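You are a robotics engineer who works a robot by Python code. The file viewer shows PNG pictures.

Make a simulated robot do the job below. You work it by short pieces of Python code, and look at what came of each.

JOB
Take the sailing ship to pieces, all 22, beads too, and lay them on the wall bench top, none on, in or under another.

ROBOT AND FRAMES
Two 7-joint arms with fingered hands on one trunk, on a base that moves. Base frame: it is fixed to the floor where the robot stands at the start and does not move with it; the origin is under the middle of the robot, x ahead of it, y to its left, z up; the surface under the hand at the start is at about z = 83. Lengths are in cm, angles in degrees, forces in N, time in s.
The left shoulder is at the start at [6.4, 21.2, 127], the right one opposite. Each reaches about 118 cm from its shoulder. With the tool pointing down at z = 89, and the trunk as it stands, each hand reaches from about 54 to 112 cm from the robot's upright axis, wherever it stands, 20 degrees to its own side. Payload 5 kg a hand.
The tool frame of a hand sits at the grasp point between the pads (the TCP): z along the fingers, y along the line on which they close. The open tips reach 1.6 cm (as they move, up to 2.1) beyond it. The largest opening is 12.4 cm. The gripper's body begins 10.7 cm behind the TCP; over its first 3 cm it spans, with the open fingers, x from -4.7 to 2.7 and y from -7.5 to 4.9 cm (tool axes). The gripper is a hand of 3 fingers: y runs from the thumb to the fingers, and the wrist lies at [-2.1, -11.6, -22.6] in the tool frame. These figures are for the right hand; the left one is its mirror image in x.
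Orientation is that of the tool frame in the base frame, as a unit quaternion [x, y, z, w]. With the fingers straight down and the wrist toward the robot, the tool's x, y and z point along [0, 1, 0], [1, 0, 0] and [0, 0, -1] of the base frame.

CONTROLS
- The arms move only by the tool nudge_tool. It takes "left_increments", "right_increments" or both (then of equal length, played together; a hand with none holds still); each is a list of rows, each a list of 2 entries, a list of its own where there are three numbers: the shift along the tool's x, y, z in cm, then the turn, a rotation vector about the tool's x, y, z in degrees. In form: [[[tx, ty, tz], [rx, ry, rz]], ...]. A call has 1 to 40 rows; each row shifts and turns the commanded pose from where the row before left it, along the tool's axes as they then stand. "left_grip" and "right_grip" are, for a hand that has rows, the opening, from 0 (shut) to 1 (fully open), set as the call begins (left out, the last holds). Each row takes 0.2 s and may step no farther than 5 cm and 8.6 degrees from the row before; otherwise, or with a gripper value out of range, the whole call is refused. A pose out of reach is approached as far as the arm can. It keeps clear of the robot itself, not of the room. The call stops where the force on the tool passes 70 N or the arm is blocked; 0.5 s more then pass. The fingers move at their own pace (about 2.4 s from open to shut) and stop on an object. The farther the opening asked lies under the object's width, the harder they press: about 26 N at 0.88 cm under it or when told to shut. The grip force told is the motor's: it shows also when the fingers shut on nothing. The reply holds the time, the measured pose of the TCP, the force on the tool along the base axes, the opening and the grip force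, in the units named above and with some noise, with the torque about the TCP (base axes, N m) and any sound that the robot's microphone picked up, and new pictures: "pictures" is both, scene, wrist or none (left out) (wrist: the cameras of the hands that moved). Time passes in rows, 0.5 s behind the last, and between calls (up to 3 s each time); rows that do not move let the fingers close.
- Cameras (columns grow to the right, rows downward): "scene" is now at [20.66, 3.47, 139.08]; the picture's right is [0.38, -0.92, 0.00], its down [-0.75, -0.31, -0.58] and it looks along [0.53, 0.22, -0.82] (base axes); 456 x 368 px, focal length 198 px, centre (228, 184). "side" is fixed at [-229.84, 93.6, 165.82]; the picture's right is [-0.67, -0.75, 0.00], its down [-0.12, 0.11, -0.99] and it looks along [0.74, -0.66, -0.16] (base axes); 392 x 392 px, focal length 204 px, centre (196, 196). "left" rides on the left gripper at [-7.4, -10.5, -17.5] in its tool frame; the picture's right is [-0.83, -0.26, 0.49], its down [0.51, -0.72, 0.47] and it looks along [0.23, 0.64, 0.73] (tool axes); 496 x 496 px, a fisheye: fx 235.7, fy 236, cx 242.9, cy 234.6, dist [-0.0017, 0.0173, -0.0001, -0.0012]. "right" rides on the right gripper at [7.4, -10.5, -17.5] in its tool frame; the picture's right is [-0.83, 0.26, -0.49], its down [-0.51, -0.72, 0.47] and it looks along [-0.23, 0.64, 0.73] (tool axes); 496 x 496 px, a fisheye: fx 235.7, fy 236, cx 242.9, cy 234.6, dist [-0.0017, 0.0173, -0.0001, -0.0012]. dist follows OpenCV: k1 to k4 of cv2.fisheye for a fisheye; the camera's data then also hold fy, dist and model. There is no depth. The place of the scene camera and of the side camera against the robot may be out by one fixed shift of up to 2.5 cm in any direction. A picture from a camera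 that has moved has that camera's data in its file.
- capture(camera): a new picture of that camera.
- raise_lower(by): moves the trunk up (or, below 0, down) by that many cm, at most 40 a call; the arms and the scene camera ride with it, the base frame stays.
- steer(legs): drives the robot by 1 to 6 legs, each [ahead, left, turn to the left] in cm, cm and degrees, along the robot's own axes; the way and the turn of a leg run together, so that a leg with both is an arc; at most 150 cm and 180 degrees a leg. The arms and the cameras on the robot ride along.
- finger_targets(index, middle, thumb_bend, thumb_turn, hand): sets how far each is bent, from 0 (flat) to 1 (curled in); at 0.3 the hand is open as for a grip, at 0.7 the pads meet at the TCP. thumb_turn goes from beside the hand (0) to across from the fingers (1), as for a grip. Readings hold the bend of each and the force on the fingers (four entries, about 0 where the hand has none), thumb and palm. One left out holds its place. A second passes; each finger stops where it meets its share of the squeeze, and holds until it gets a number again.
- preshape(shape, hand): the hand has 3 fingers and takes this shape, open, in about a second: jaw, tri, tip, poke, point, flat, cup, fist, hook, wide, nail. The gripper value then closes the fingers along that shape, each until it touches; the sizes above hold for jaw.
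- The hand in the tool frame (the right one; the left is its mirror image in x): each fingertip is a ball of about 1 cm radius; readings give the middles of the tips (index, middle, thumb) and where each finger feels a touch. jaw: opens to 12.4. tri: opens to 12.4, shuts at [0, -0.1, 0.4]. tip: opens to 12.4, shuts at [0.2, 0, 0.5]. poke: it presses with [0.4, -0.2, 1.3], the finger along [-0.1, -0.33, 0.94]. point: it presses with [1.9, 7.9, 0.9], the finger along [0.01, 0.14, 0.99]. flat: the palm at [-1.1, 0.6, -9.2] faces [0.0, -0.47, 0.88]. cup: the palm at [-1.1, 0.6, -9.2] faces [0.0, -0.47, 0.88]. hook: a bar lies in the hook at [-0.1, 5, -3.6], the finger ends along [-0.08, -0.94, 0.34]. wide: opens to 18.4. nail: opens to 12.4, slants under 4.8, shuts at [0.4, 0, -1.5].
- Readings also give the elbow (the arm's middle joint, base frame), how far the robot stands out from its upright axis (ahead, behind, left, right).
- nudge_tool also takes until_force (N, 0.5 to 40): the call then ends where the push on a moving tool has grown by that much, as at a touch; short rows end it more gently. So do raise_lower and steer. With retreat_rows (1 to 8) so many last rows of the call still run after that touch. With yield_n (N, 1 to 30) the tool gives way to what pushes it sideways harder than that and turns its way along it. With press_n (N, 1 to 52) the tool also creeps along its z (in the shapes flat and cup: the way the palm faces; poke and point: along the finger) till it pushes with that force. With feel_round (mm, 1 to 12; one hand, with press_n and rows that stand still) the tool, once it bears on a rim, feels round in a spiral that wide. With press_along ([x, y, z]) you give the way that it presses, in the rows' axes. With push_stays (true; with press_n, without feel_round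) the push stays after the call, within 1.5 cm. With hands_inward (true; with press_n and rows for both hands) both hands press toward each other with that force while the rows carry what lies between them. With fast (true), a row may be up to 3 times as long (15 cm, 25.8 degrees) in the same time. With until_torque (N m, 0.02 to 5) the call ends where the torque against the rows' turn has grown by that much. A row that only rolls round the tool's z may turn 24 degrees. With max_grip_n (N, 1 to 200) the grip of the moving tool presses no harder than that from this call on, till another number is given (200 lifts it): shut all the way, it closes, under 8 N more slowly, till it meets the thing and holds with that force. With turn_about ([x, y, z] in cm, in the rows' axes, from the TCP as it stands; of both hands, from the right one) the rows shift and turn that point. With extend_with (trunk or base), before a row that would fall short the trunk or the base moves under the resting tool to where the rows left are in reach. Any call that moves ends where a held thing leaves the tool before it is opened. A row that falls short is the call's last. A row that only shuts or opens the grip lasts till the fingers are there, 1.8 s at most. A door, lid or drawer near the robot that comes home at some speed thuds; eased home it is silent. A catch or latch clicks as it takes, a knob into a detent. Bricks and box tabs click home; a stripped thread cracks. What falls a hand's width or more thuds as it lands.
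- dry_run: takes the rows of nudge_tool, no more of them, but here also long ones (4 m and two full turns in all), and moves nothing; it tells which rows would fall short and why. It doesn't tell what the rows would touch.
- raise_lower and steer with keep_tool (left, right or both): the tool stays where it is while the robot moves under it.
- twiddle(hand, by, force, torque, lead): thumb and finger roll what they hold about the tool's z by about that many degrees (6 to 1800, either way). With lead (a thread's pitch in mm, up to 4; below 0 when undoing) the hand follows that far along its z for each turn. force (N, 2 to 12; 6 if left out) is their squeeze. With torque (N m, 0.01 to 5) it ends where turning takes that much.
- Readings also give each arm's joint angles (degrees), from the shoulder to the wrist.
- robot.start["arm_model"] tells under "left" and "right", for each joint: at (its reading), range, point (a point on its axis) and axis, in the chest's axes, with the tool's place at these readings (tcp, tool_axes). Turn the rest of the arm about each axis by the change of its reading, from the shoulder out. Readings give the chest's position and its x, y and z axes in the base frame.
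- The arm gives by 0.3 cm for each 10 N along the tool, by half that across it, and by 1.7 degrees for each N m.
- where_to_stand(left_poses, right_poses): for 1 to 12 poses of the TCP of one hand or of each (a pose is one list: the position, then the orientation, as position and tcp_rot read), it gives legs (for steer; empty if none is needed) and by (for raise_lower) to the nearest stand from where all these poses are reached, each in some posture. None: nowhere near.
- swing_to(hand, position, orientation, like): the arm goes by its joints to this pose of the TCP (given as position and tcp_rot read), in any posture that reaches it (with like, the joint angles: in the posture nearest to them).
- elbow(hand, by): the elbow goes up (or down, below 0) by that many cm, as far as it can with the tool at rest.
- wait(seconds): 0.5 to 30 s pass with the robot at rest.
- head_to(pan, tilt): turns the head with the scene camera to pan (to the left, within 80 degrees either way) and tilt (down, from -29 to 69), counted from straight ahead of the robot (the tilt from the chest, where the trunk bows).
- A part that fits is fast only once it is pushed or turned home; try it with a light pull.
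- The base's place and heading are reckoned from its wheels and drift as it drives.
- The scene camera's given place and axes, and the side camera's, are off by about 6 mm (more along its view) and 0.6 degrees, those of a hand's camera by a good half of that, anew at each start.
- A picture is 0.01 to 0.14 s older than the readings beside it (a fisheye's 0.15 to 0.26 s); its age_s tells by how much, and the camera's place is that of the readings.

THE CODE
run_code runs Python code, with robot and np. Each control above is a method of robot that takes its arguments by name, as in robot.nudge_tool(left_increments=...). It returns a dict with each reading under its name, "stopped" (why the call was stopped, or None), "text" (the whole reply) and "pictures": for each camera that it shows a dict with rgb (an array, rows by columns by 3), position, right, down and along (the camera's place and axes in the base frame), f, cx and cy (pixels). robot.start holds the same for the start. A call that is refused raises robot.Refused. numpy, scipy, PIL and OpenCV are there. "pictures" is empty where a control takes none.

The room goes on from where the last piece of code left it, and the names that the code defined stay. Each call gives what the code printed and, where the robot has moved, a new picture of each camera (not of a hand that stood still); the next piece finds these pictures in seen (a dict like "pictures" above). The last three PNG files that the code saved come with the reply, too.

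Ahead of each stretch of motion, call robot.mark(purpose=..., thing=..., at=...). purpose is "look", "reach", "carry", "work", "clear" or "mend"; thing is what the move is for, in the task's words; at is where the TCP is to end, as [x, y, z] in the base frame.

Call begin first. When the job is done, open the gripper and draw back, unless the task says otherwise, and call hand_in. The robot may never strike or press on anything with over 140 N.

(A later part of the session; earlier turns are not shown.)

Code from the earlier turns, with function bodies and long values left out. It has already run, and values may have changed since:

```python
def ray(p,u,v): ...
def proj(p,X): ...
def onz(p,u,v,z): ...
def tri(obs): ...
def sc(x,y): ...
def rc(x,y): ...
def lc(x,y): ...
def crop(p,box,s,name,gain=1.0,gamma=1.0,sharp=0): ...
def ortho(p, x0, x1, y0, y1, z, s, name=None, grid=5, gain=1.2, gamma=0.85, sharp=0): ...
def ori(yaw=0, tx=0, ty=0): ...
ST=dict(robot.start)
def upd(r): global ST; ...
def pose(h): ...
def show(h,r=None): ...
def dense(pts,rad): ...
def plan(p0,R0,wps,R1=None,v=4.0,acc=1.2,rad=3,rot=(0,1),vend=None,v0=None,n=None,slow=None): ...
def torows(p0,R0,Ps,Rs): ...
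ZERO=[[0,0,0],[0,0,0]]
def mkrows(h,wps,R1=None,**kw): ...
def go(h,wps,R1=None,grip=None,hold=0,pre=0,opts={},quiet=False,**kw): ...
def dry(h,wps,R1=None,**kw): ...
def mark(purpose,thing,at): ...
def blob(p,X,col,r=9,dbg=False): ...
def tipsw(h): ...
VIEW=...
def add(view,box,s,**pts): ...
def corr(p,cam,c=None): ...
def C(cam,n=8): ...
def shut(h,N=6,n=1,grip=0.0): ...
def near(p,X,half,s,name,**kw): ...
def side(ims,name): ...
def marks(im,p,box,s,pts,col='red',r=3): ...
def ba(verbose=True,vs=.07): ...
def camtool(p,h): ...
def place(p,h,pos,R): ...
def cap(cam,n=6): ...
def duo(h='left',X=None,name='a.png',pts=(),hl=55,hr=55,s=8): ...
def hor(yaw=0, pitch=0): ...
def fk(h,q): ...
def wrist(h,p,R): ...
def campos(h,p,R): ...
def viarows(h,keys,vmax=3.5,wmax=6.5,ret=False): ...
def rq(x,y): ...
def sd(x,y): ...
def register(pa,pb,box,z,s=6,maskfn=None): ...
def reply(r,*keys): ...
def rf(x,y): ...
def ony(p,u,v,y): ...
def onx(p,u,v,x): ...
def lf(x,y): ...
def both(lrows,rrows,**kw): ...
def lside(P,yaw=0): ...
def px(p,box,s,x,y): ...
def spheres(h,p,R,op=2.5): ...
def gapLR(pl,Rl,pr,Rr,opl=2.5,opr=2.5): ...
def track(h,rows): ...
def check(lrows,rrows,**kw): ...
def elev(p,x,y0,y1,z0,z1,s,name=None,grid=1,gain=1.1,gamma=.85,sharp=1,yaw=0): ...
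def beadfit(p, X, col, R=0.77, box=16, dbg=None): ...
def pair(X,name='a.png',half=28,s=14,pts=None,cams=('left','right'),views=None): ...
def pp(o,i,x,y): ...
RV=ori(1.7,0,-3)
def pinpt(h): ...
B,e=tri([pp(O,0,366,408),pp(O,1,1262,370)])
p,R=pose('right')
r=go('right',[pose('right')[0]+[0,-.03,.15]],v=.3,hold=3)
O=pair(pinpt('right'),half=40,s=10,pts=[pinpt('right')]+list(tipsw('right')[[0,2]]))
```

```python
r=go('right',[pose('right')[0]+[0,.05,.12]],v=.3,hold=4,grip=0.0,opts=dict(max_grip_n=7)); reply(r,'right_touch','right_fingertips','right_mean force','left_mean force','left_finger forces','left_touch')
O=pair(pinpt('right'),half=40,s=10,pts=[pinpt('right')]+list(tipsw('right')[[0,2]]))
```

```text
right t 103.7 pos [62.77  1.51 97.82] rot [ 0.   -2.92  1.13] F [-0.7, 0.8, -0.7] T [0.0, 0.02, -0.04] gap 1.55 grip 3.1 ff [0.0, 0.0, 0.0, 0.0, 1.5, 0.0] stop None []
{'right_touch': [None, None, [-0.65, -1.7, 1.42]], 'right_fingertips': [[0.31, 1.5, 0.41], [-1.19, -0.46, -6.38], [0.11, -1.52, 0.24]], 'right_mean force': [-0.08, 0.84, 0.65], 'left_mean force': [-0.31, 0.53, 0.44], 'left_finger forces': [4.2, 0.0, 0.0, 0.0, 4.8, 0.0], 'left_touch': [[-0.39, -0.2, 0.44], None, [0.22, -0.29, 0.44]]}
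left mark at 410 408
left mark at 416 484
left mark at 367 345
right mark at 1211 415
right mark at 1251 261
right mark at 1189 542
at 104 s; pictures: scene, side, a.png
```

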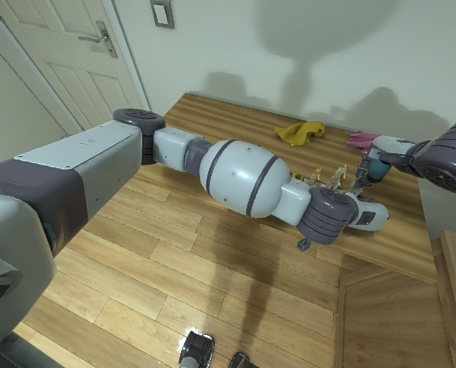

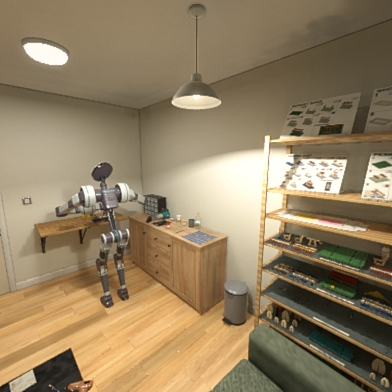

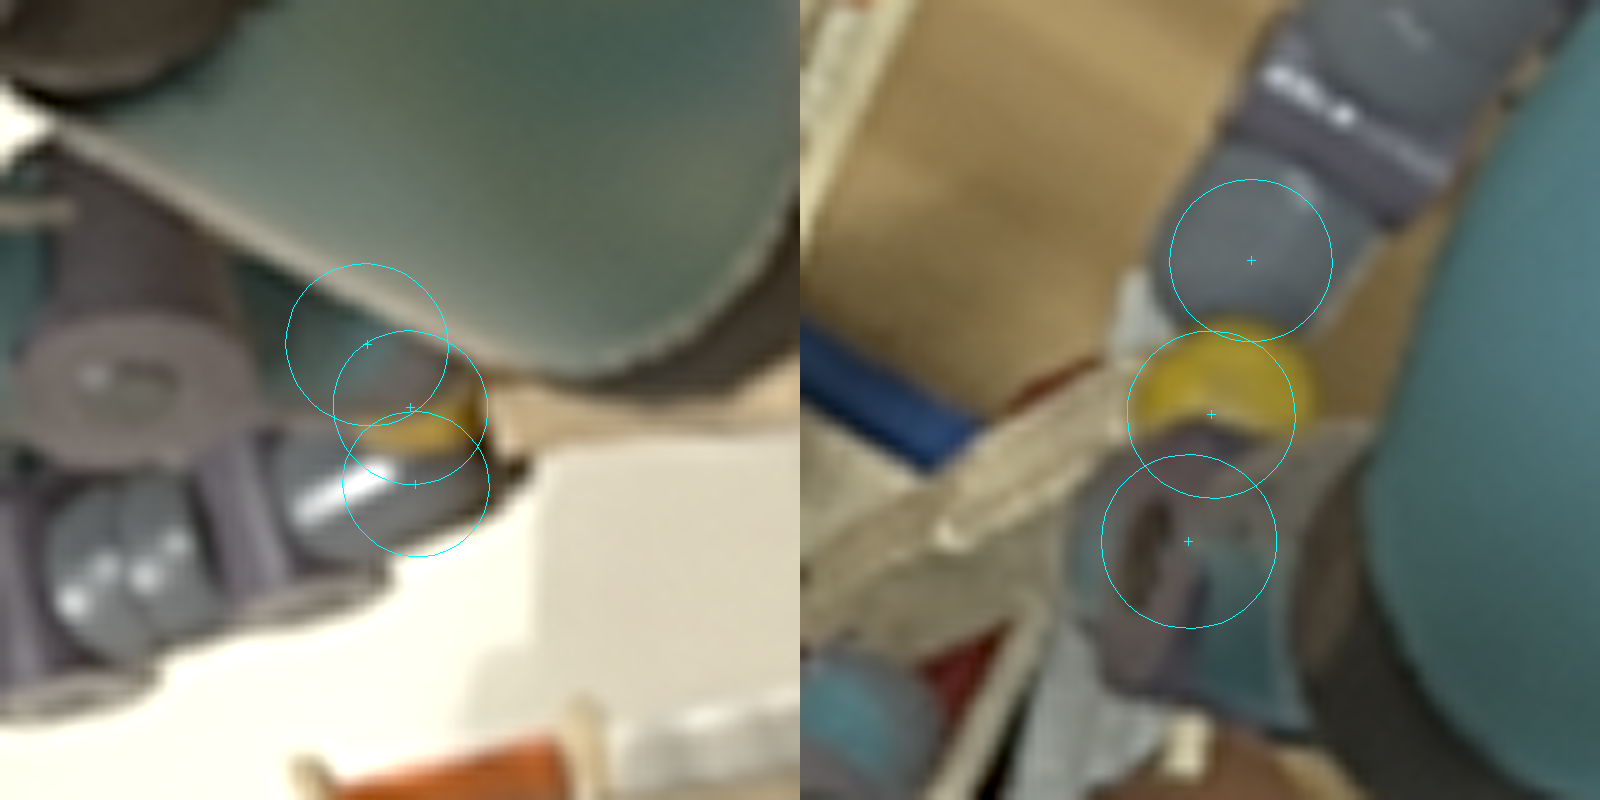

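```python
r=both([ZERO]*3,[ZERO]+mkrows('right',[[62.65,1.68,97.5]],RV,v=.25)+[ZERO],left_grip=.1,right_grip=.2); reply(r,'right_touch','right_fingertips')
O=pair(pinpt('right'),half=40,s=10,pts=[pinpt('right')]+list(tipsw('right')[[0,2]]))
```

```text
left t 106.5 pos [59.68  0.9  91.59] rot [ 43.43 -42.14 -81.22] F [-1.4, -0.3, 0.0] T [-0.01, -0.01, -0.01] gap 1.21 grip 0.0 ff [0.0, 0.0, 0.0, 0.1, 0.0, 0.0] stop None []
right t 106.5 pos [62.52  1.52 97.36] rot [ 0.08 -3.    1.78] F [0.6, -0.1, -0.2] T [-0.01, 0.01, 0.0] gap 2.74 grip 3.4 ff [0.0, 0.0, 0.0, 0.0, 0.1, 0.0] stop None []
{'right_touch': None, 'right_fingertips': [[0.21, 2.16, 0.55], [-1.17, -0.4, -5.65], [0.0, -2.26, 0.45]]}
left mark at 409 414
left mark at 429 507
left mark at 381 297
right mark at 1211 415
right mark at 1270 215
right mark at 1165 626
at 107 s; pictures: scene, right, left, side, a.png
```

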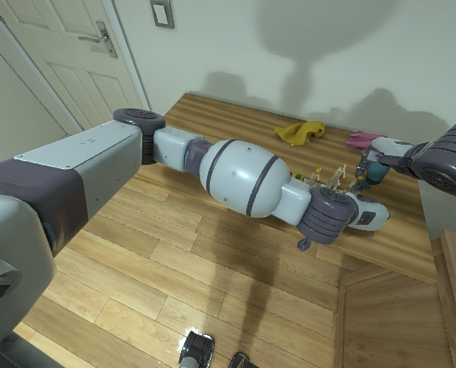

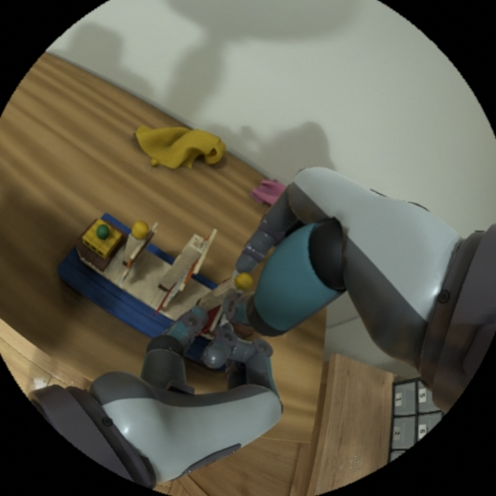

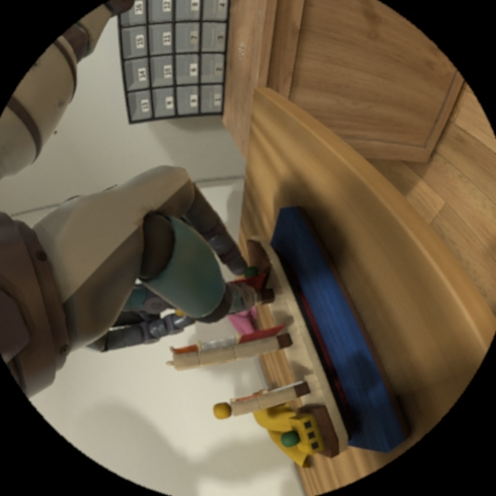

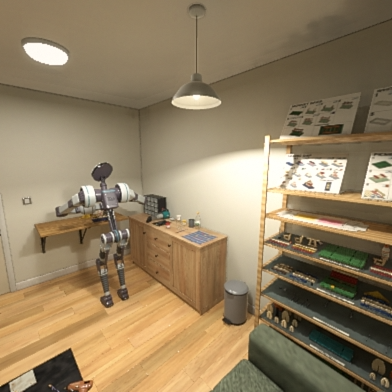

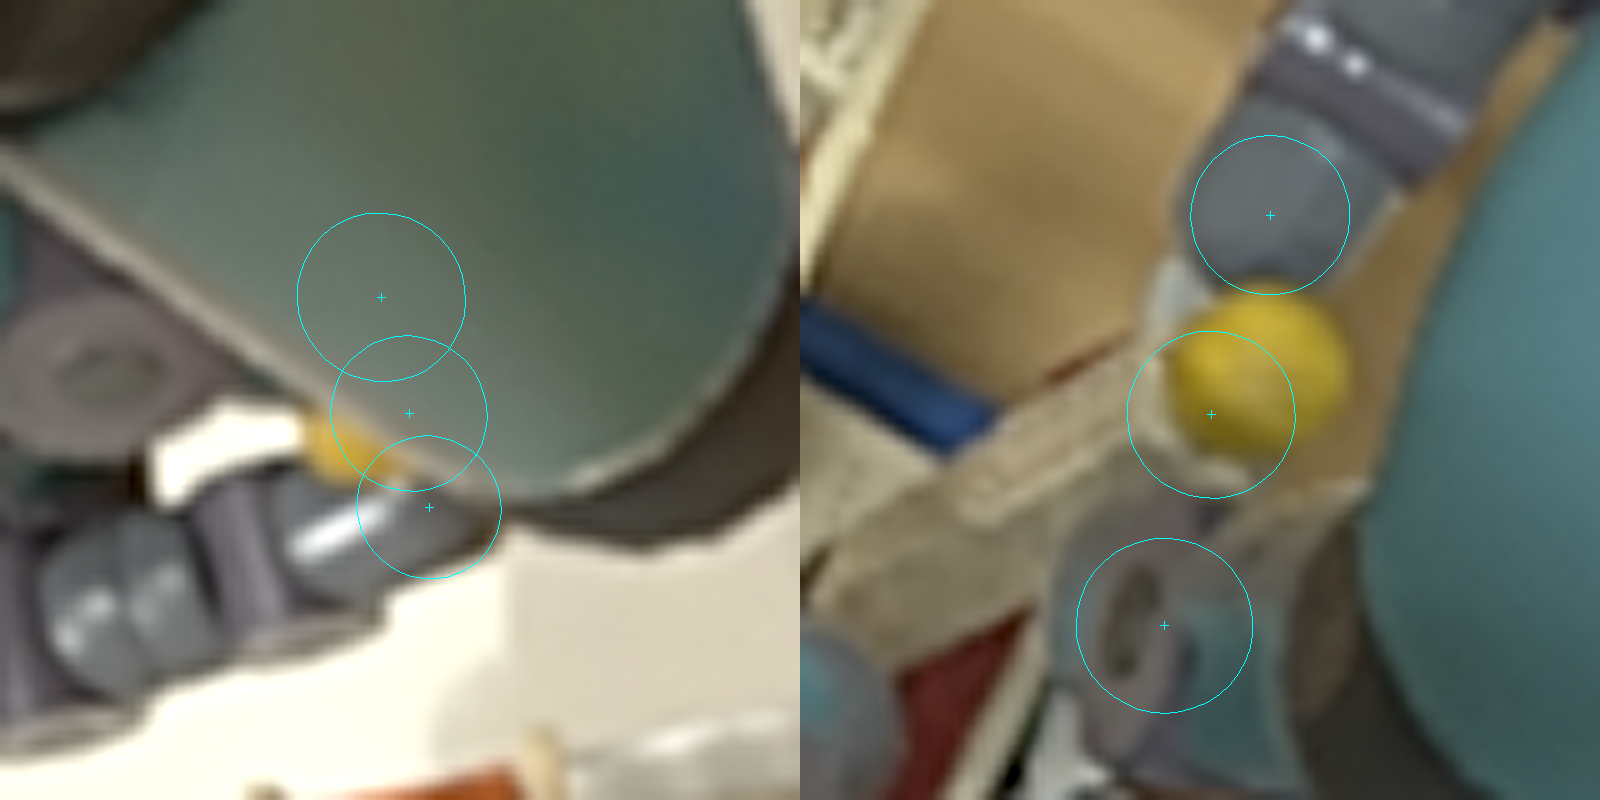

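```python
def toolcam(h): return corr(place(dict(VIEW['Le' if h=='left' else 'Re'][0]),h,[0,0,0],np.eye(3)),h)
tl,tr=toolcam('left'),toolcam('right')
for z in(.1,.2,.3,.4,.5):
    print(z,'left open',onz(tl,242,279.5,z),'left held',onz(tl,182+487/8-.5,224+447/8-.5,z),'right now',onz(tr,*pp(O,1,1258,370)[1:],z))
B,e=tri([pp(O,0,372,415),pp(O,1,1258,370)]);p,R=pose('right');print(B,e,R.T@(B-p))
```

```text
0.1 left open [-0.42 -0.24  0.1 ] left held [-0.46 -0.24  0.1 ] right now [0.04 0.29 0.1 ]
0.2 left open [-0.38 -0.18  0.2 ] left held [-0.42 -0.18  0.2 ] right now [-0.01  0.35  0.2 ]
0.3 left open [-0.34 -0.11  0.3 ] left held [-0.38 -0.12  0.3 ] right now [-0.05  0.41  0.3 ]
0.4 left open [-0.3  -0.05  0.4 ] left held [-0.34 -0.06  0.4 ] right now [-0.09  0.47  0.4 ]
0.5 left open [-0.26  0.01  0.5 ] left held [-0.3 -0.   0.5] right now [-0.13  0.53  0.5 ]
[62.83  1.5  97.23] [0.04 0.04] [-0.03  0.3   0.15]
at 107 s; pictures: none, as the robot has not moved
```

```python
r=go('right',[pose('right')[0]+[.33,-.04,.1]],v=.3)
r=shut('right',5.5,n=4); reply(r,'right_touch','right_fingertips','right_mean force')
O=pair(pinpt('right'),half=40,s=10,pts=[pinpt('right')]+list(tipsw('right')[[0,2]]))
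```

```text
right t 108.2 pos [62.8   1.48 97.51] rot [ 0.08 -3.    1.78] F [-1.3, 0.1, -0.8] T [-0.01, 0.02, -0.01] gap 2.55 grip 2.0 ff [0.1, 0.0, 0.0, 0.1, 0.1, 0.0] stop None []
right t 109.7 pos [62.92  1.68 97.41] rot [ 0.08 -3.    1.78] F [-0.3, 3.2, 3.2] T [0.1, -0.02, 0.03] gap 0.37 grip 5.2 ff [0.0, 0.1, 0.1, 0.1, 0.1, 0.0] stop None []
  tips [[64.01, 1.99, 96.9], [62.14, 0.46, 103.36], [61.87, 1.77, 97.14]]
{'right_touch': None, 'right_fingertips': [[0.28, 1.07, 0.57], [-1.19, -0.5, -5.99], [0.12, -1.06, 0.21]], 'right_mean force': [0.07, 0.68, 0.32]}
left mark at 405 409
left mark at 421 466
left mark at 366 368
right mark at 1211 415
right mark at 1233 305
right mark at 1204 496
at 110 s; pictures: scene, right, side, a.png
```

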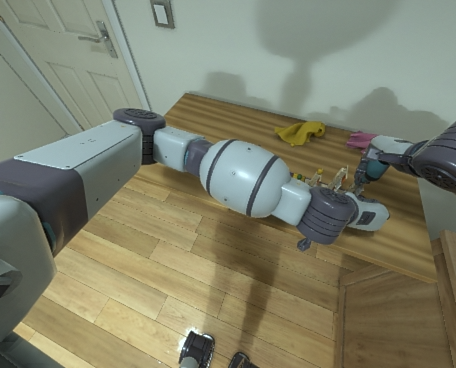

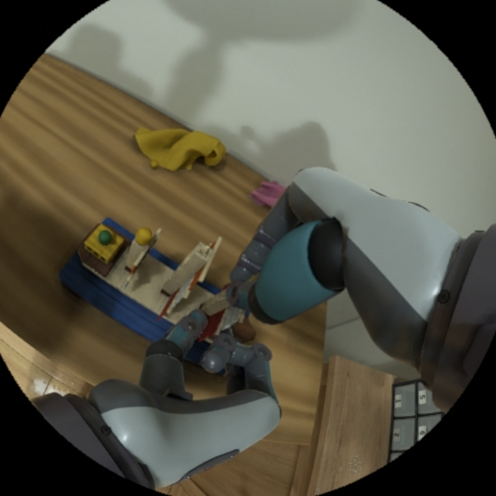

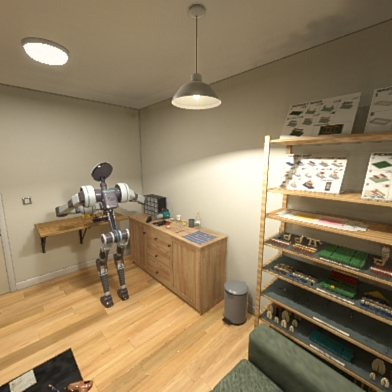

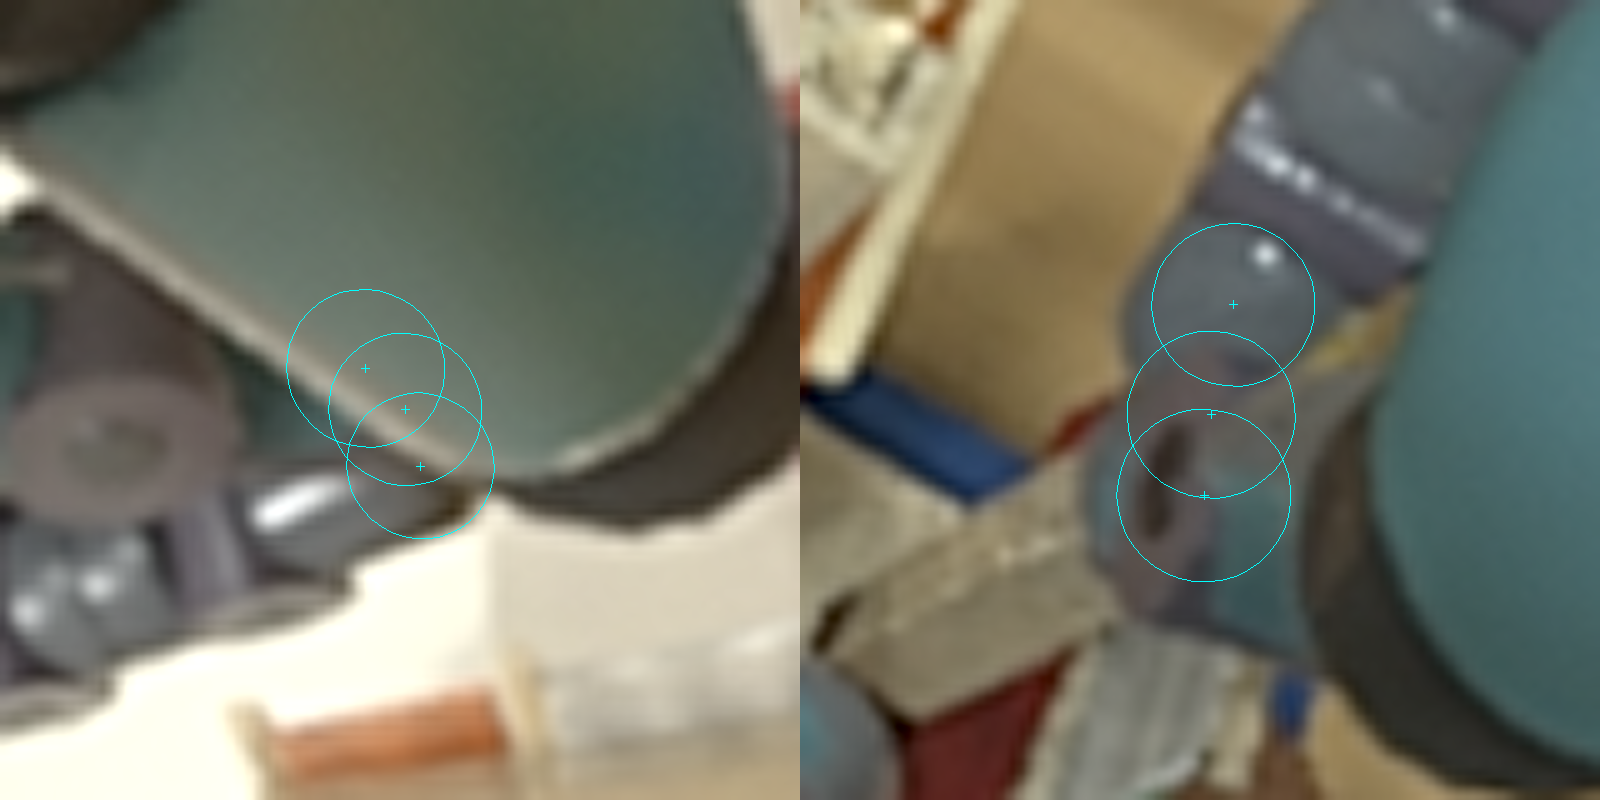

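```python
mark('reach','top sail of the main mast',[62.5,6.6,99])
RV0=ori(1.7,0,0)
r=go('right',[[62.8,1.8,100.5],[62.6,4,102.6],[62.5,6.3,102.6]],RV0,grip=.24,pre=2,v=1.5,acc=.6,rad=1.5,hold=1); show('left',r)
Lo=C('left',10);Ro=C('right',10)
crop(Lo,(150,230,380,480),5,'a.png',1.1,.85,1); crop(Ro,(80,220,290,390),6,'b.png',1.1,.85,1)
```

```text
right t 113.8 pos [ 62.49   6.17 102.65] rot [0.16 0.   1.78] F [-1.1, 0.3, 0.0] T [-0.01, 0.01, 0.0] gap 2.97 grip 0.1 ff [0.0, 0.1, 0.0, 0.0, 0.0, 0.0] stop None []
left t 113.8 pos [59.6   1.06 91.63] rot [ 43.57 -42.27 -81.29] F [-0.3, -0.2, 0.4] T [-0.02, -0.02, -0.05] gap 1.21 grip 0.0 ff [0.0, 0.0, 0.1, 0.0, 0.1, 0.1] stop None []
at 114 s; pictures: scene, right, side, a.png, b.png
```

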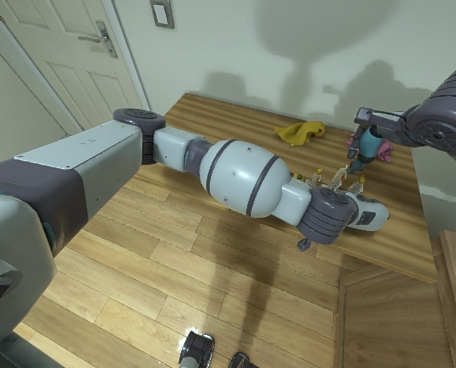

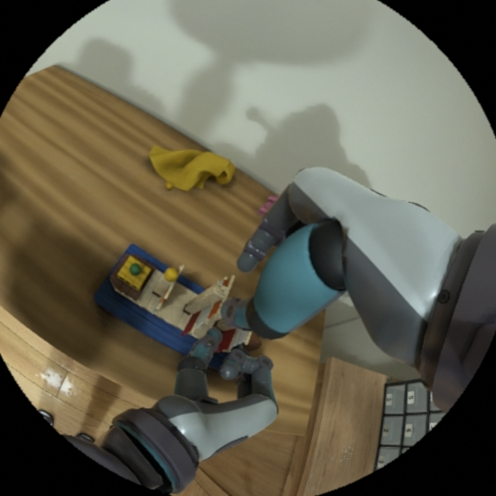

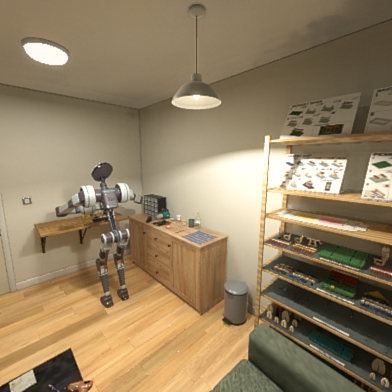

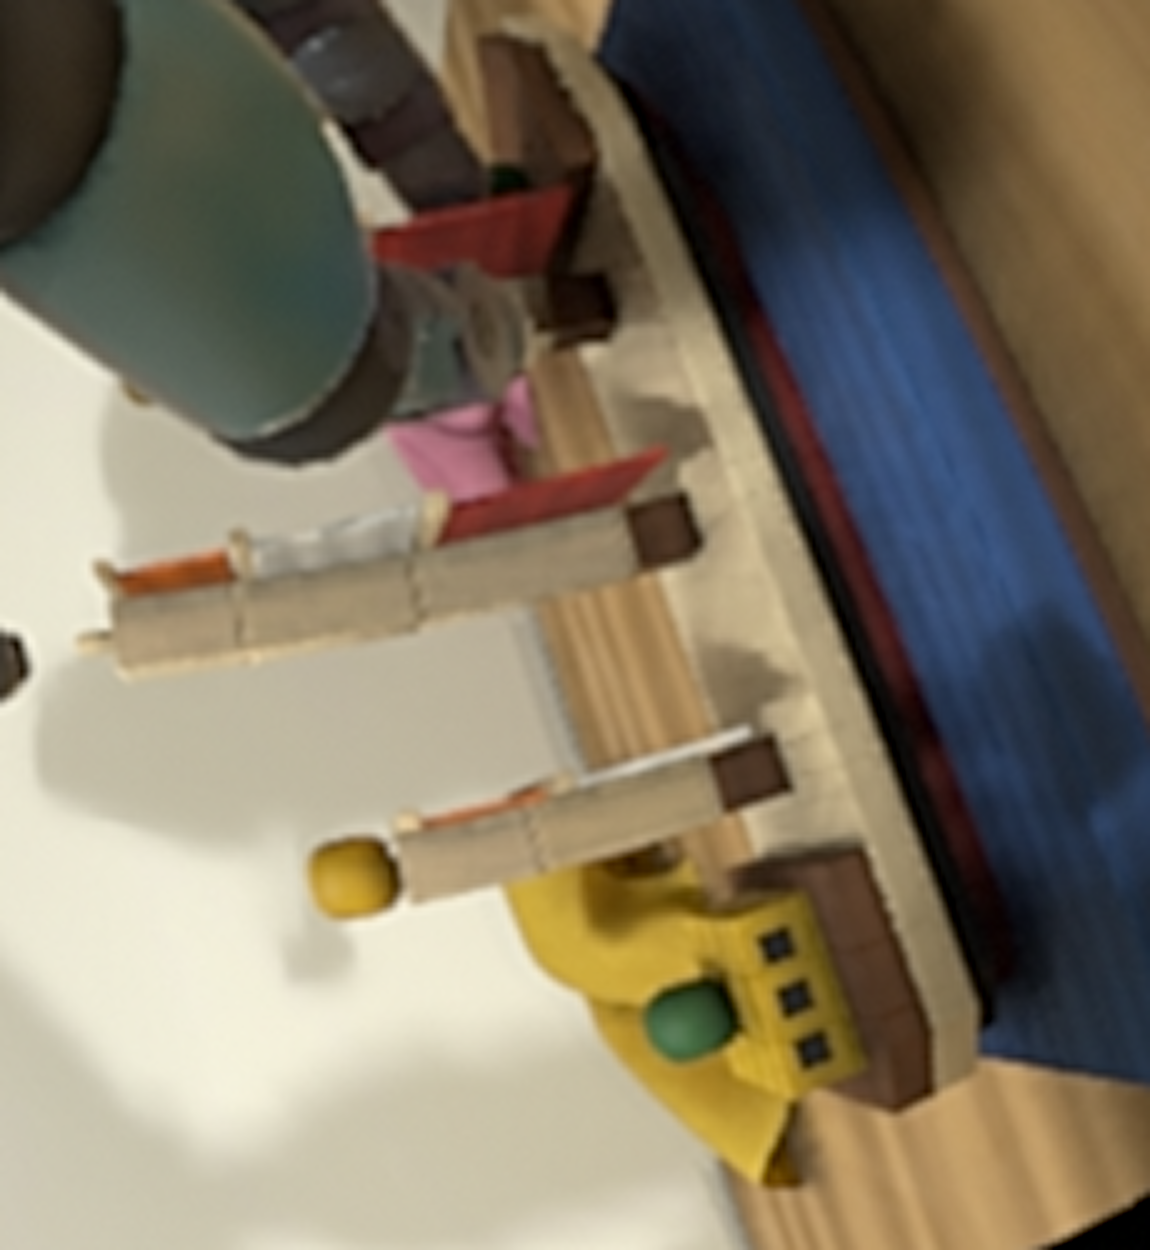

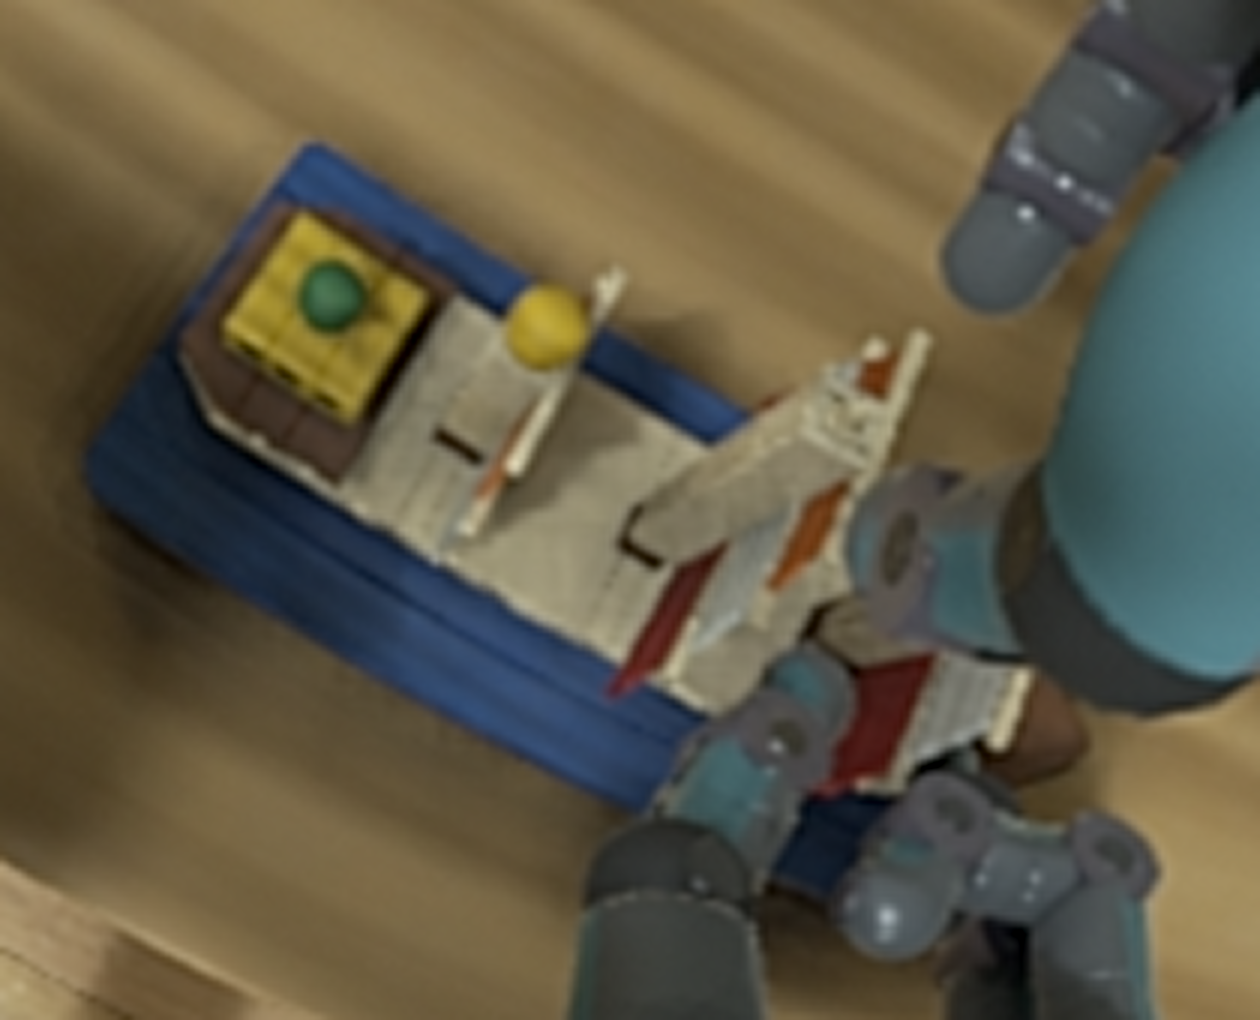

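```python
l=lambda x,y:px(Lo,(150,230),5,x,y); q=lambda x,y:px(Ro,(80,220),6,x,y)
M={}
for k,a,b in(('pin',(82,642),(858,403)),('hub_ns',(118,668),(800,432)),('hub_nb',(110,597),(868,466)),('or_bn',(230,552),(773,590)),('red_bn',(668,449),(612,694)),('redyard_n',(435,503),(675,672)),('col_ns',(697,558),(620,545)),('miz',(354,877),(548,326)),('gs',(690,1020),(332,295)),('zcol_ns',(792,788),(434,438)),('zyard_n',(408,823),(517,468)),('zw_bn',(750,729),(442,552))):
    M[k],e=tri([l(*a),q(*b)]);print(k,M[k],e)
print('top yard far',onz(*q(918,340),98.8),'mid yard far',onz(*q(876,348),96.1),'miz yard far',onz(*q(613,275),94.7))
print('joints',[onx(*l(*a),61.6) for a in((238,615),(416,590),(632,540))])
ortho(Ro,57,68,3,15,99.0,70,'a.png',grid=1,sharp=1,gain=1.1)
```

```text
pin [62.73  6.61 99.47] [0.3 0.3]
hub_ns [62.06  7.25 98.8 ] [0.21 0.21]
hub_nb [62.14  5.89 98.74] [0.21 0.21]
or_bn [60.15  5.96 96.35] [0.17 0.17]
red_bn [58.63  6.35 89.15] [0.16 0.16]
redyard_n [58.79  6.22 93.02] [0.15 0.15]
col_ns [62.2   7.49 88.1 ] [0.08 0.08]
miz [62.84 11.65 95.65] [0.2 0.2]
gs [62.91 15.86 90.86] [0.17 0.17]
zcol_ns [62.29 12.37 87.89] [0.18 0.18]
zyard_n [60.46 10.92 94.62] [0.13 0.13]
zw_bn [59.68 11.08 89.14] [0.15 0.15]
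top yard far [64.86  6.1  98.8 ] mid yard far [65.83  5.97 96.1 ] miz yard far [64.95 11.17 94.7 ]
joints [array([61.6 ,  6.54, 96.53]), array([61.6 ,  6.74, 93.39]), array([61.6 ,  6.84, 89.36])]
at 114 s; pictures: a.png
```

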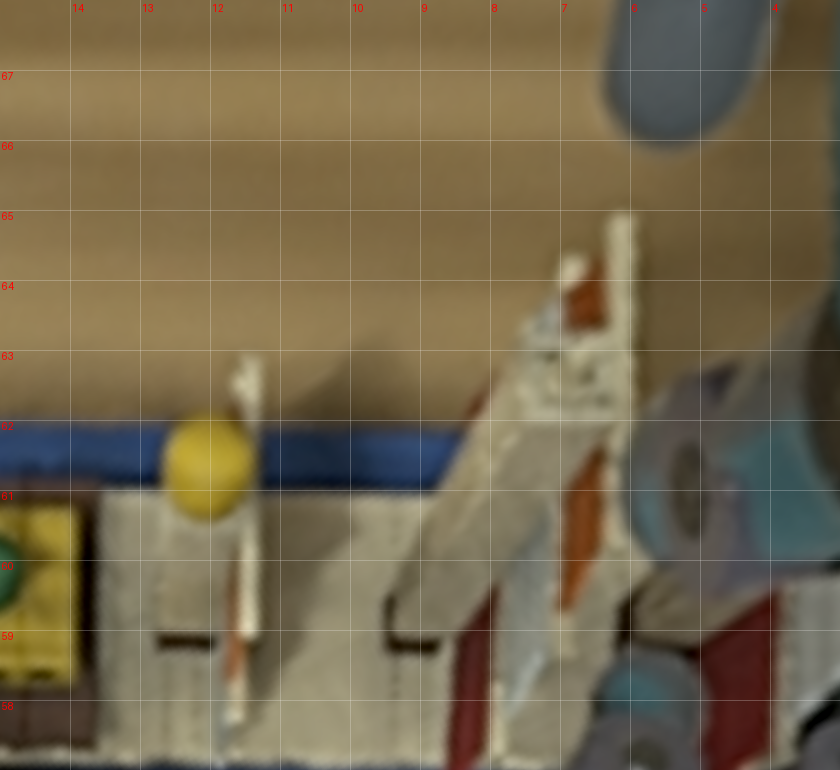

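```python
r=go('right',[[62.75,6.85,101]],ori(-2),v=.8,hold=3); show('left',r)
Lo=C('left',10);Ro=C('right',10)
O=pair([62.7,6.7,99],half=35,s=12,views=(Lo,Ro),pts=[[62.7,6.7,99.5],[62.84,11.65,95.65]]+list(tipsw('right')[[0,2]]))
for k,c in(('miz','y'),('gs','g')):
    a=blob(Lo,M[k],c,r=12);b=blob(Ro,M[k],c,r=12);print(k,tri([(Lo,*a[:2]),(Ro,*b[:2])]))
ortho(Ro,57,68,3,15,99.0,70,'b.png',grid=1,sharp=1,gain=1.1)
```

```text
right t 115.1 pos [ 62.81   6.81 100.9 ] rot [ 0.    0.   -1.78] F [0.2, -0.1, 0.1] T [-0.04, 0.03, -0.01] gap 2.97 grip 0.1 ff [0.0, 0.1, 0.1, 0.0, 0.1, 0.0] stop None []
left t 115.1 pos [59.6   1.08 91.64] rot [ 43.46 -42.35 -81.18] F [0.8, 0.0, 0.2] T [-0.01, -0.02, 0.01] gap 1.21 grip 0.0 ff [0.0, 0.1, 0.0, 0.0, 0.0, 0.0] stop None []
left mark at 374 443
left mark at 1023 986
left mark at 341 529
left mark at 166 405
right mark at 1298 413
right mark at 608 273
right mark at 1418 93
right mark at 1260 672
miz (array([62.87, 11.58, 95.69]), array([0., 0.]))
gs (array([62.87, 15.79, 90.82]), array([0., 0.]))
at 115 s; pictures: scene, right, side, a.png, b.png
```

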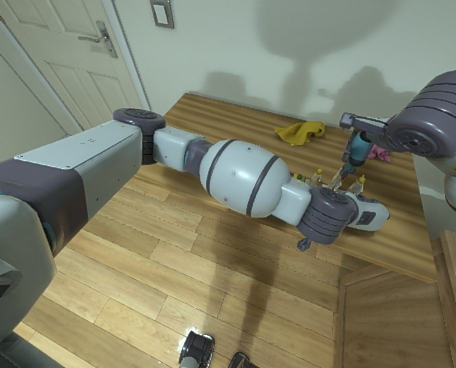

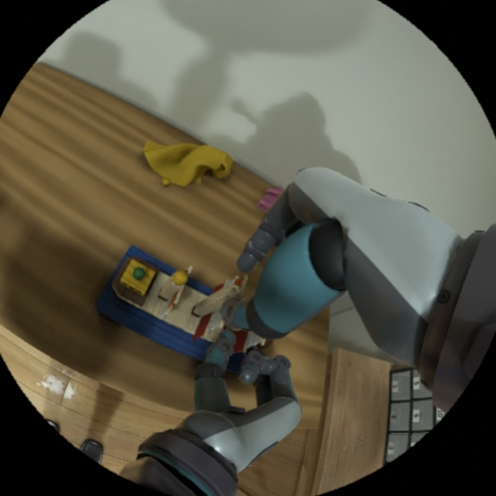

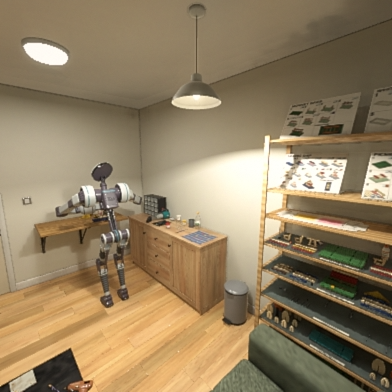

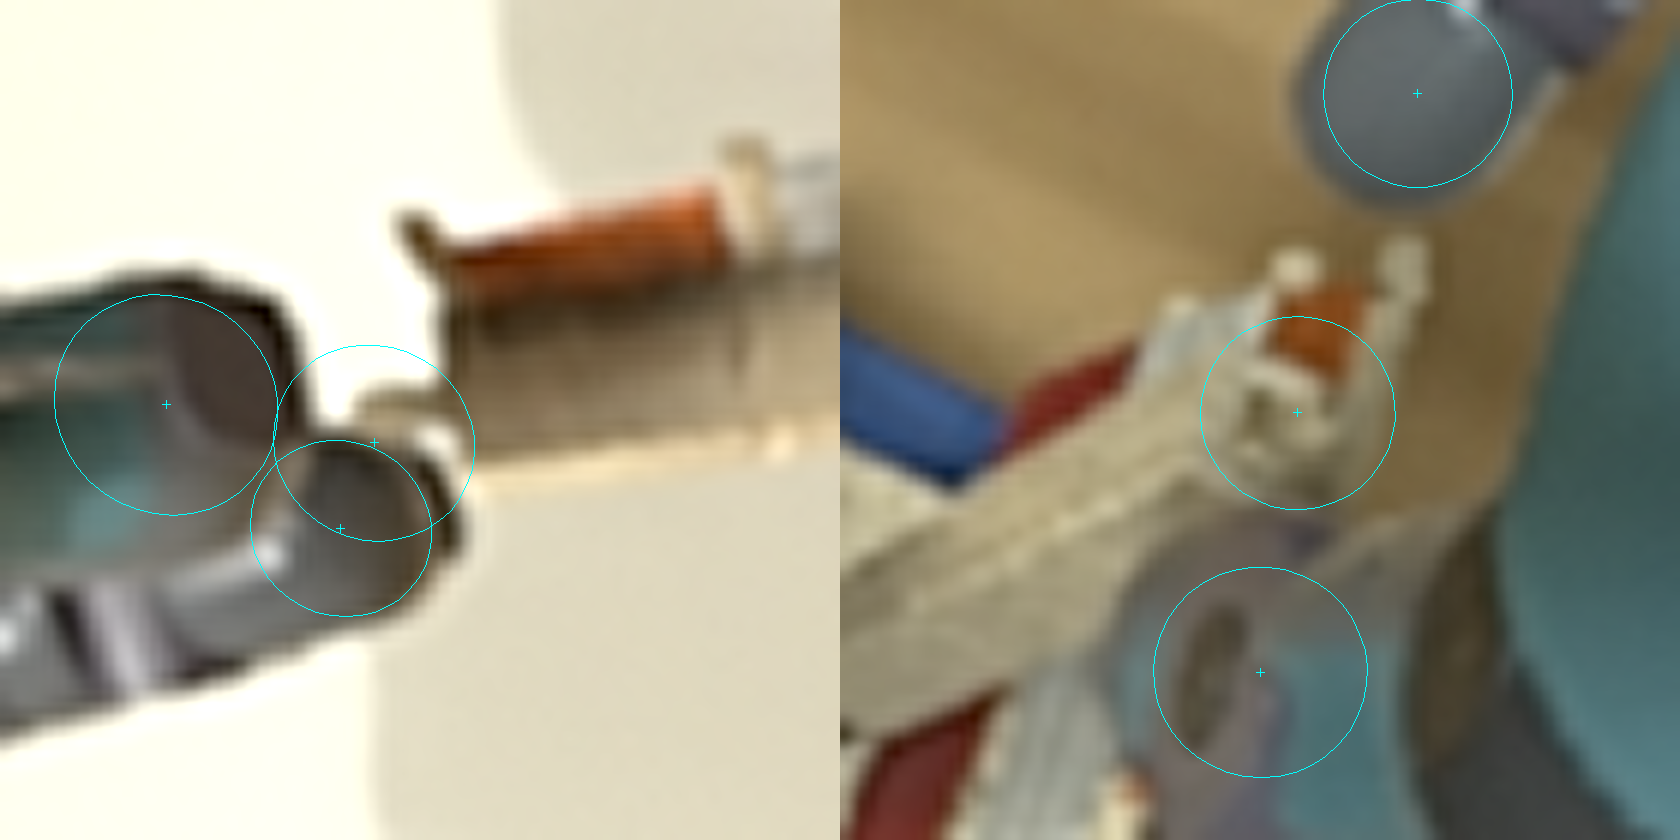

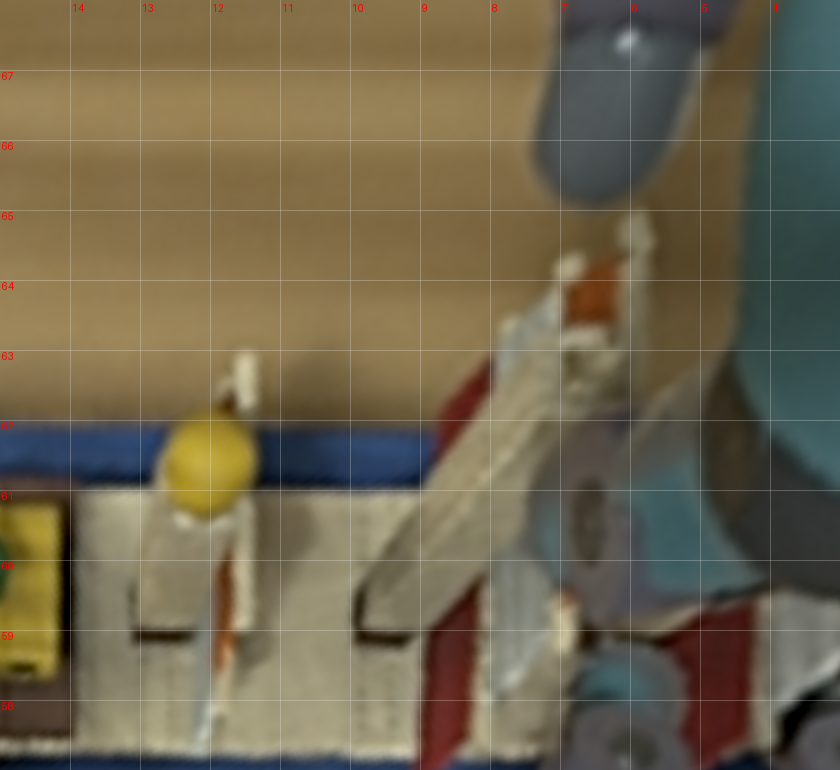

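```python
print(ST['right_joint angles'],[l for l in ST['text'].split('\n') if 'allow' in l])
for yaw,tx,ty in((90,0,0),(90,20,0),(90,0,-20),(90,-20,0),(-90,0,0),(60,0,0)):
    R1=ori(yaw,tx,ty); rows=viarows('right',[([62.7,6.4,103],ori(yaw/2,tx/2,ty/2)),([62.7,6.4,101],R1),([62.7,6.4,96],R1)])
    print(yaw,tx,ty,R1[:,2],robot.dry_run(right_increments=rows)['text'].split('\n')[0])
    print('   gap',min(gapLR(*pose('left'),*t) for t in track('right',rows)))
```

```text
[81.4, 45.3, -57.3, 130.0, -139.7, 98.7, -112.0] ["right joints allow a turn about the tool's z of: [290.0, -50.0]"]
90 0 0 [ 0.  0. -1.] right hand would fall short: row 12, 13, 14, 15, 16 (row 12: joint 7 at its end (1 is at the shoulder); short by 0.1 cm and 6.0 degrees; another posture of the arm reaches the last pose; with extend_with the robot looks for a place from which the rows are in reach)
   gap 3.0616370548141507
90 20 0 [-0.34  0.   -0.94] right hand would fall short: row 11, 12, 13, 14, 15, 16, 17, 18 (row 11: joint 7 at its end (1 is at the shoulder); short by 0.1 cm and 7.0 degrees; another posture of the arm reaches the last pose; with extend_with the robot looks for a place from which the rows are in reach)
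   gap 3.006701610282872
90 0 -20 [ 0.    0.34 -0.94] right hand would fall short: row 12, 13, 14, 15, 16 (row 12: joint 7 at its end (1 is at the shoulder); short by 0.1 cm and 6.0 degrees; another posture of the arm reaches the last pose; with extend_with the robot looks for a place from which the rows are in reach)
   gap 2.4292638433107037
90 -20 0 [ 0.34 -0.   -0.94] right hand would fall short: row 14, 15, 16 (row 14: joint 3, 7 at its end (1 is at the shoulder); short by 0.1 cm and 6.0 degrees; another posture of the arm reaches the last pose; with extend_with the robot looks for a place from which the rows are in reach)
   gap 3.159039569466996
-90 0 0 [ 0.  0. -1.] every row is in reach
   gap 2.9792748411585004
60 0 0 [ 0.  0. -1.] right hand would fall short: row 11 (row 11: joint 7 at its end (1 is at the shoulder); short by 0.8 cm and 5.0 degrees; another posture of the arm reaches the last pose; with extend_with the robot looks for a place from which the rows are in reach)
   gap 2.13928240033315
at 115 s; pictures: scene, side
```

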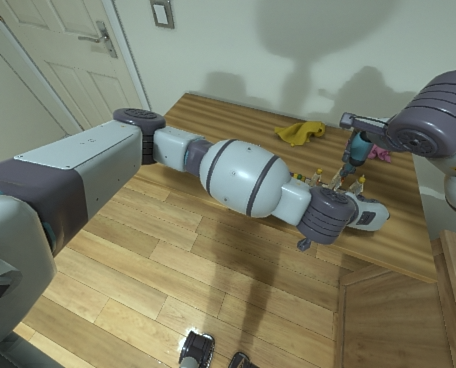

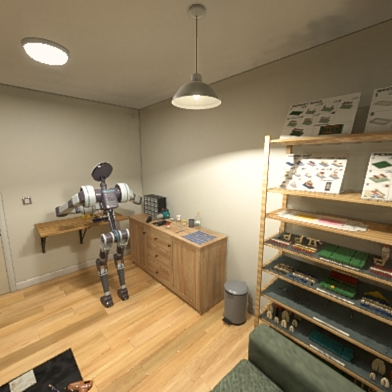

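```python
RS=ori(-4)
mark('reach','top sail of the main mast',[62.8,6.88,98.75])
r=go('right',[[62.8,6.88,98.8]],RS,grip=.18,v=.9,acc=.4)
r=shut('right',4.5,n=3); reply(r,'right_touch','right_fingertips','right_mean force')
O=pair([62.7,6.7,98.5],half=40,s=10,pts=list(tipsw('right')[[0,2]]))
```

```text
right t 116.3 pos [62.68  6.79 98.96] rot [-0.08  0.08 -4.21] F [-0.8, 0.1, 0.1] T [0.01, -0.01, 0.01] gap 2.13 grip 0.1 ff [0.0, 0.0, 0.0, 0.0, 0.0, 0.0] stop None []
right t 117.8 pos [62.68  6.8  98.99] rot [-0.08 -0.08 -4.21] F [0.1, 0.4, -0.1] T [0.0, 0.01, -0.01] gap 0.86 grip 4.6 ff [2.6, 0.1, 0.0, 0.0, 2.6, 0.1] stop None []
  tips [[64.14, 7.0, 98.48], [62.2, 5.62, 105.47], [61.37, 6.88, 98.71]]
{'right_touch': [[0.29, 0.72, 0.49], None, [0.04, -0.58, 0.3]], 'right_fingertips': [[0.31, 1.44, 0.51], [-1.22, -0.38, -6.48], [-0.02, -1.31, 0.28]], 'right_mean force': [0.07, -0.14, 0.19]}
left mark at 439 472
left mark at 361 409
right mark at 1214 269
right mark at 1176 529
at 118 s; pictures: scene, right, side, a.png
```

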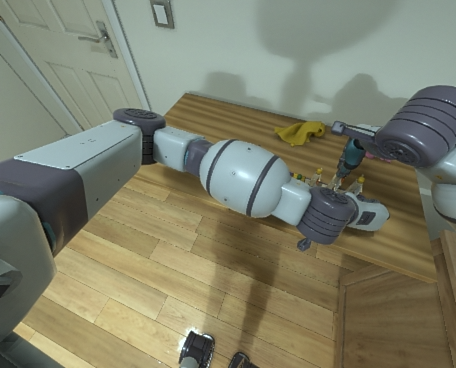

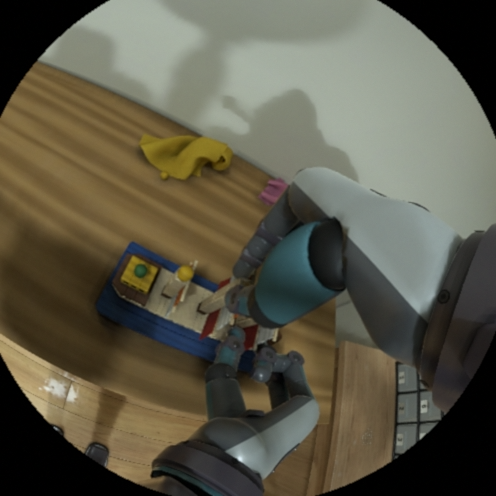

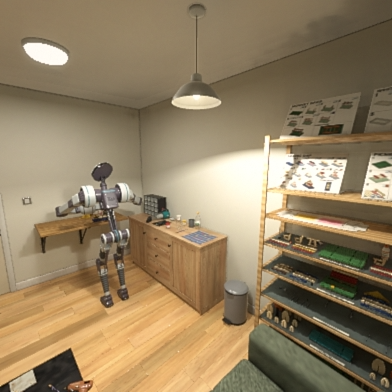

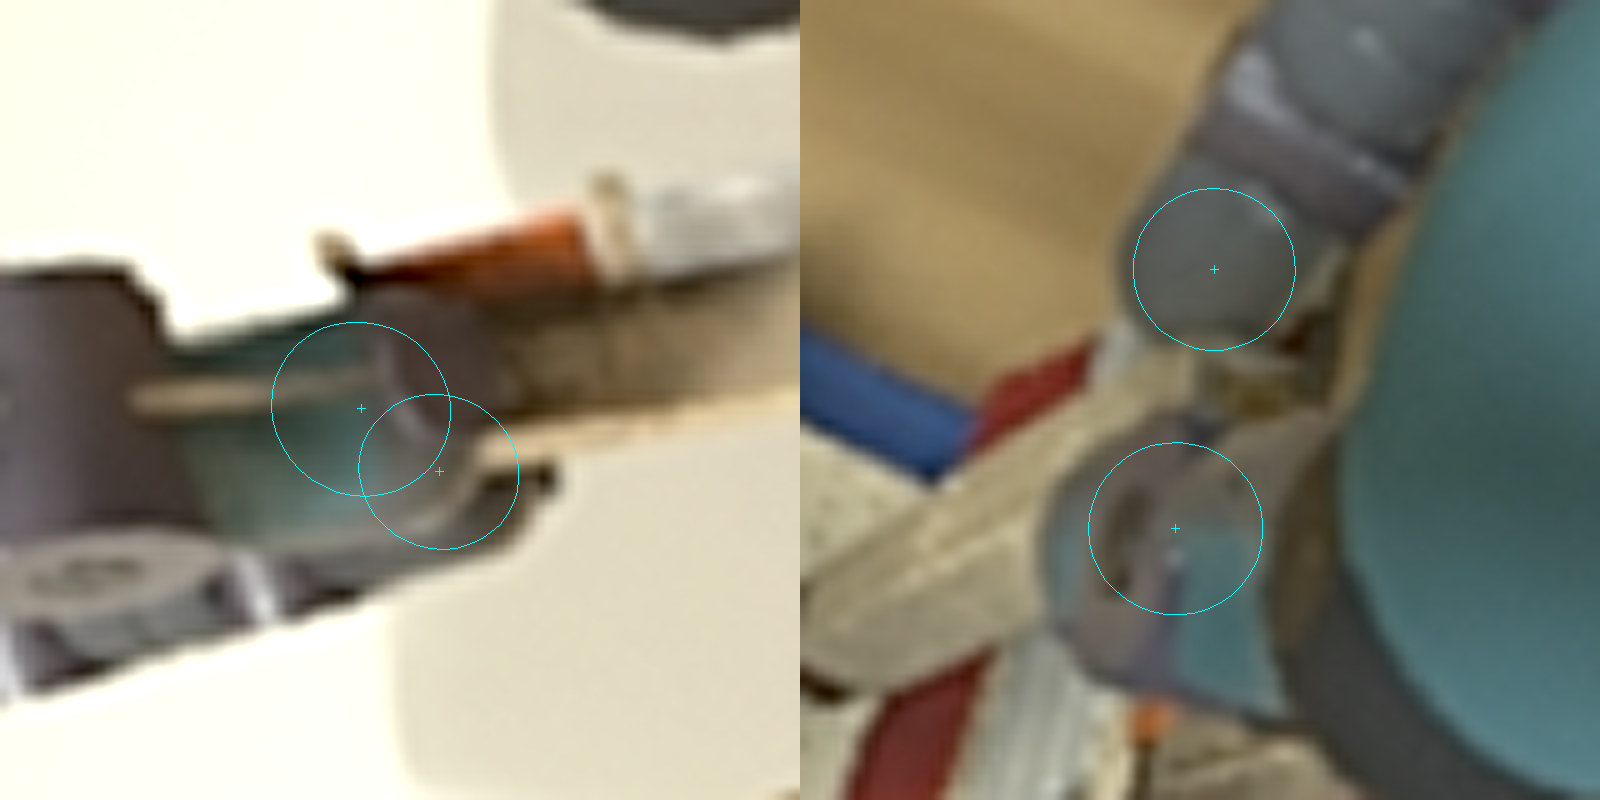

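```python
p0=pose('right')[0]; mark('carry','top sail of the main mast',p0+[0,0,4.5])
r=go('right',[p0+[0,0,4.5]],v=.9,acc=.3,hold=2); reply(r,'right_touch','right_fingertips')
Lo=C('left',8);Ro=C('right',8)
side([crop(Lo,(100,260,320,420),4.5,None,1.0,.9,1),crop(Ro,(130,220,300,380),4.5,None,1.1,.85,1)],'a.png')
```

```text
right t 120.0 pos [ 62.61   6.78 103.47] rot [-0.08 -0.08 -4.21] F [0.5, -0.5, -0.4] T [-0.03, 0.0, 0.03] gap 0.57 grip 4.6 ff [3.8, 0.1, 0.0, 0.0, 3.8, 0.0] stop None []
{'right_touch': [[0.15, 0.66, 0.46], None, [0.14, -0.63, 0.43]], 'right_fingertips': [[0.35, 1.26, 0.55], [-1.19, -0.36, -6.78], [-0.02, -1.31, 0.28]]}
at 120 s; pictures: scene, right, side, a.png
```

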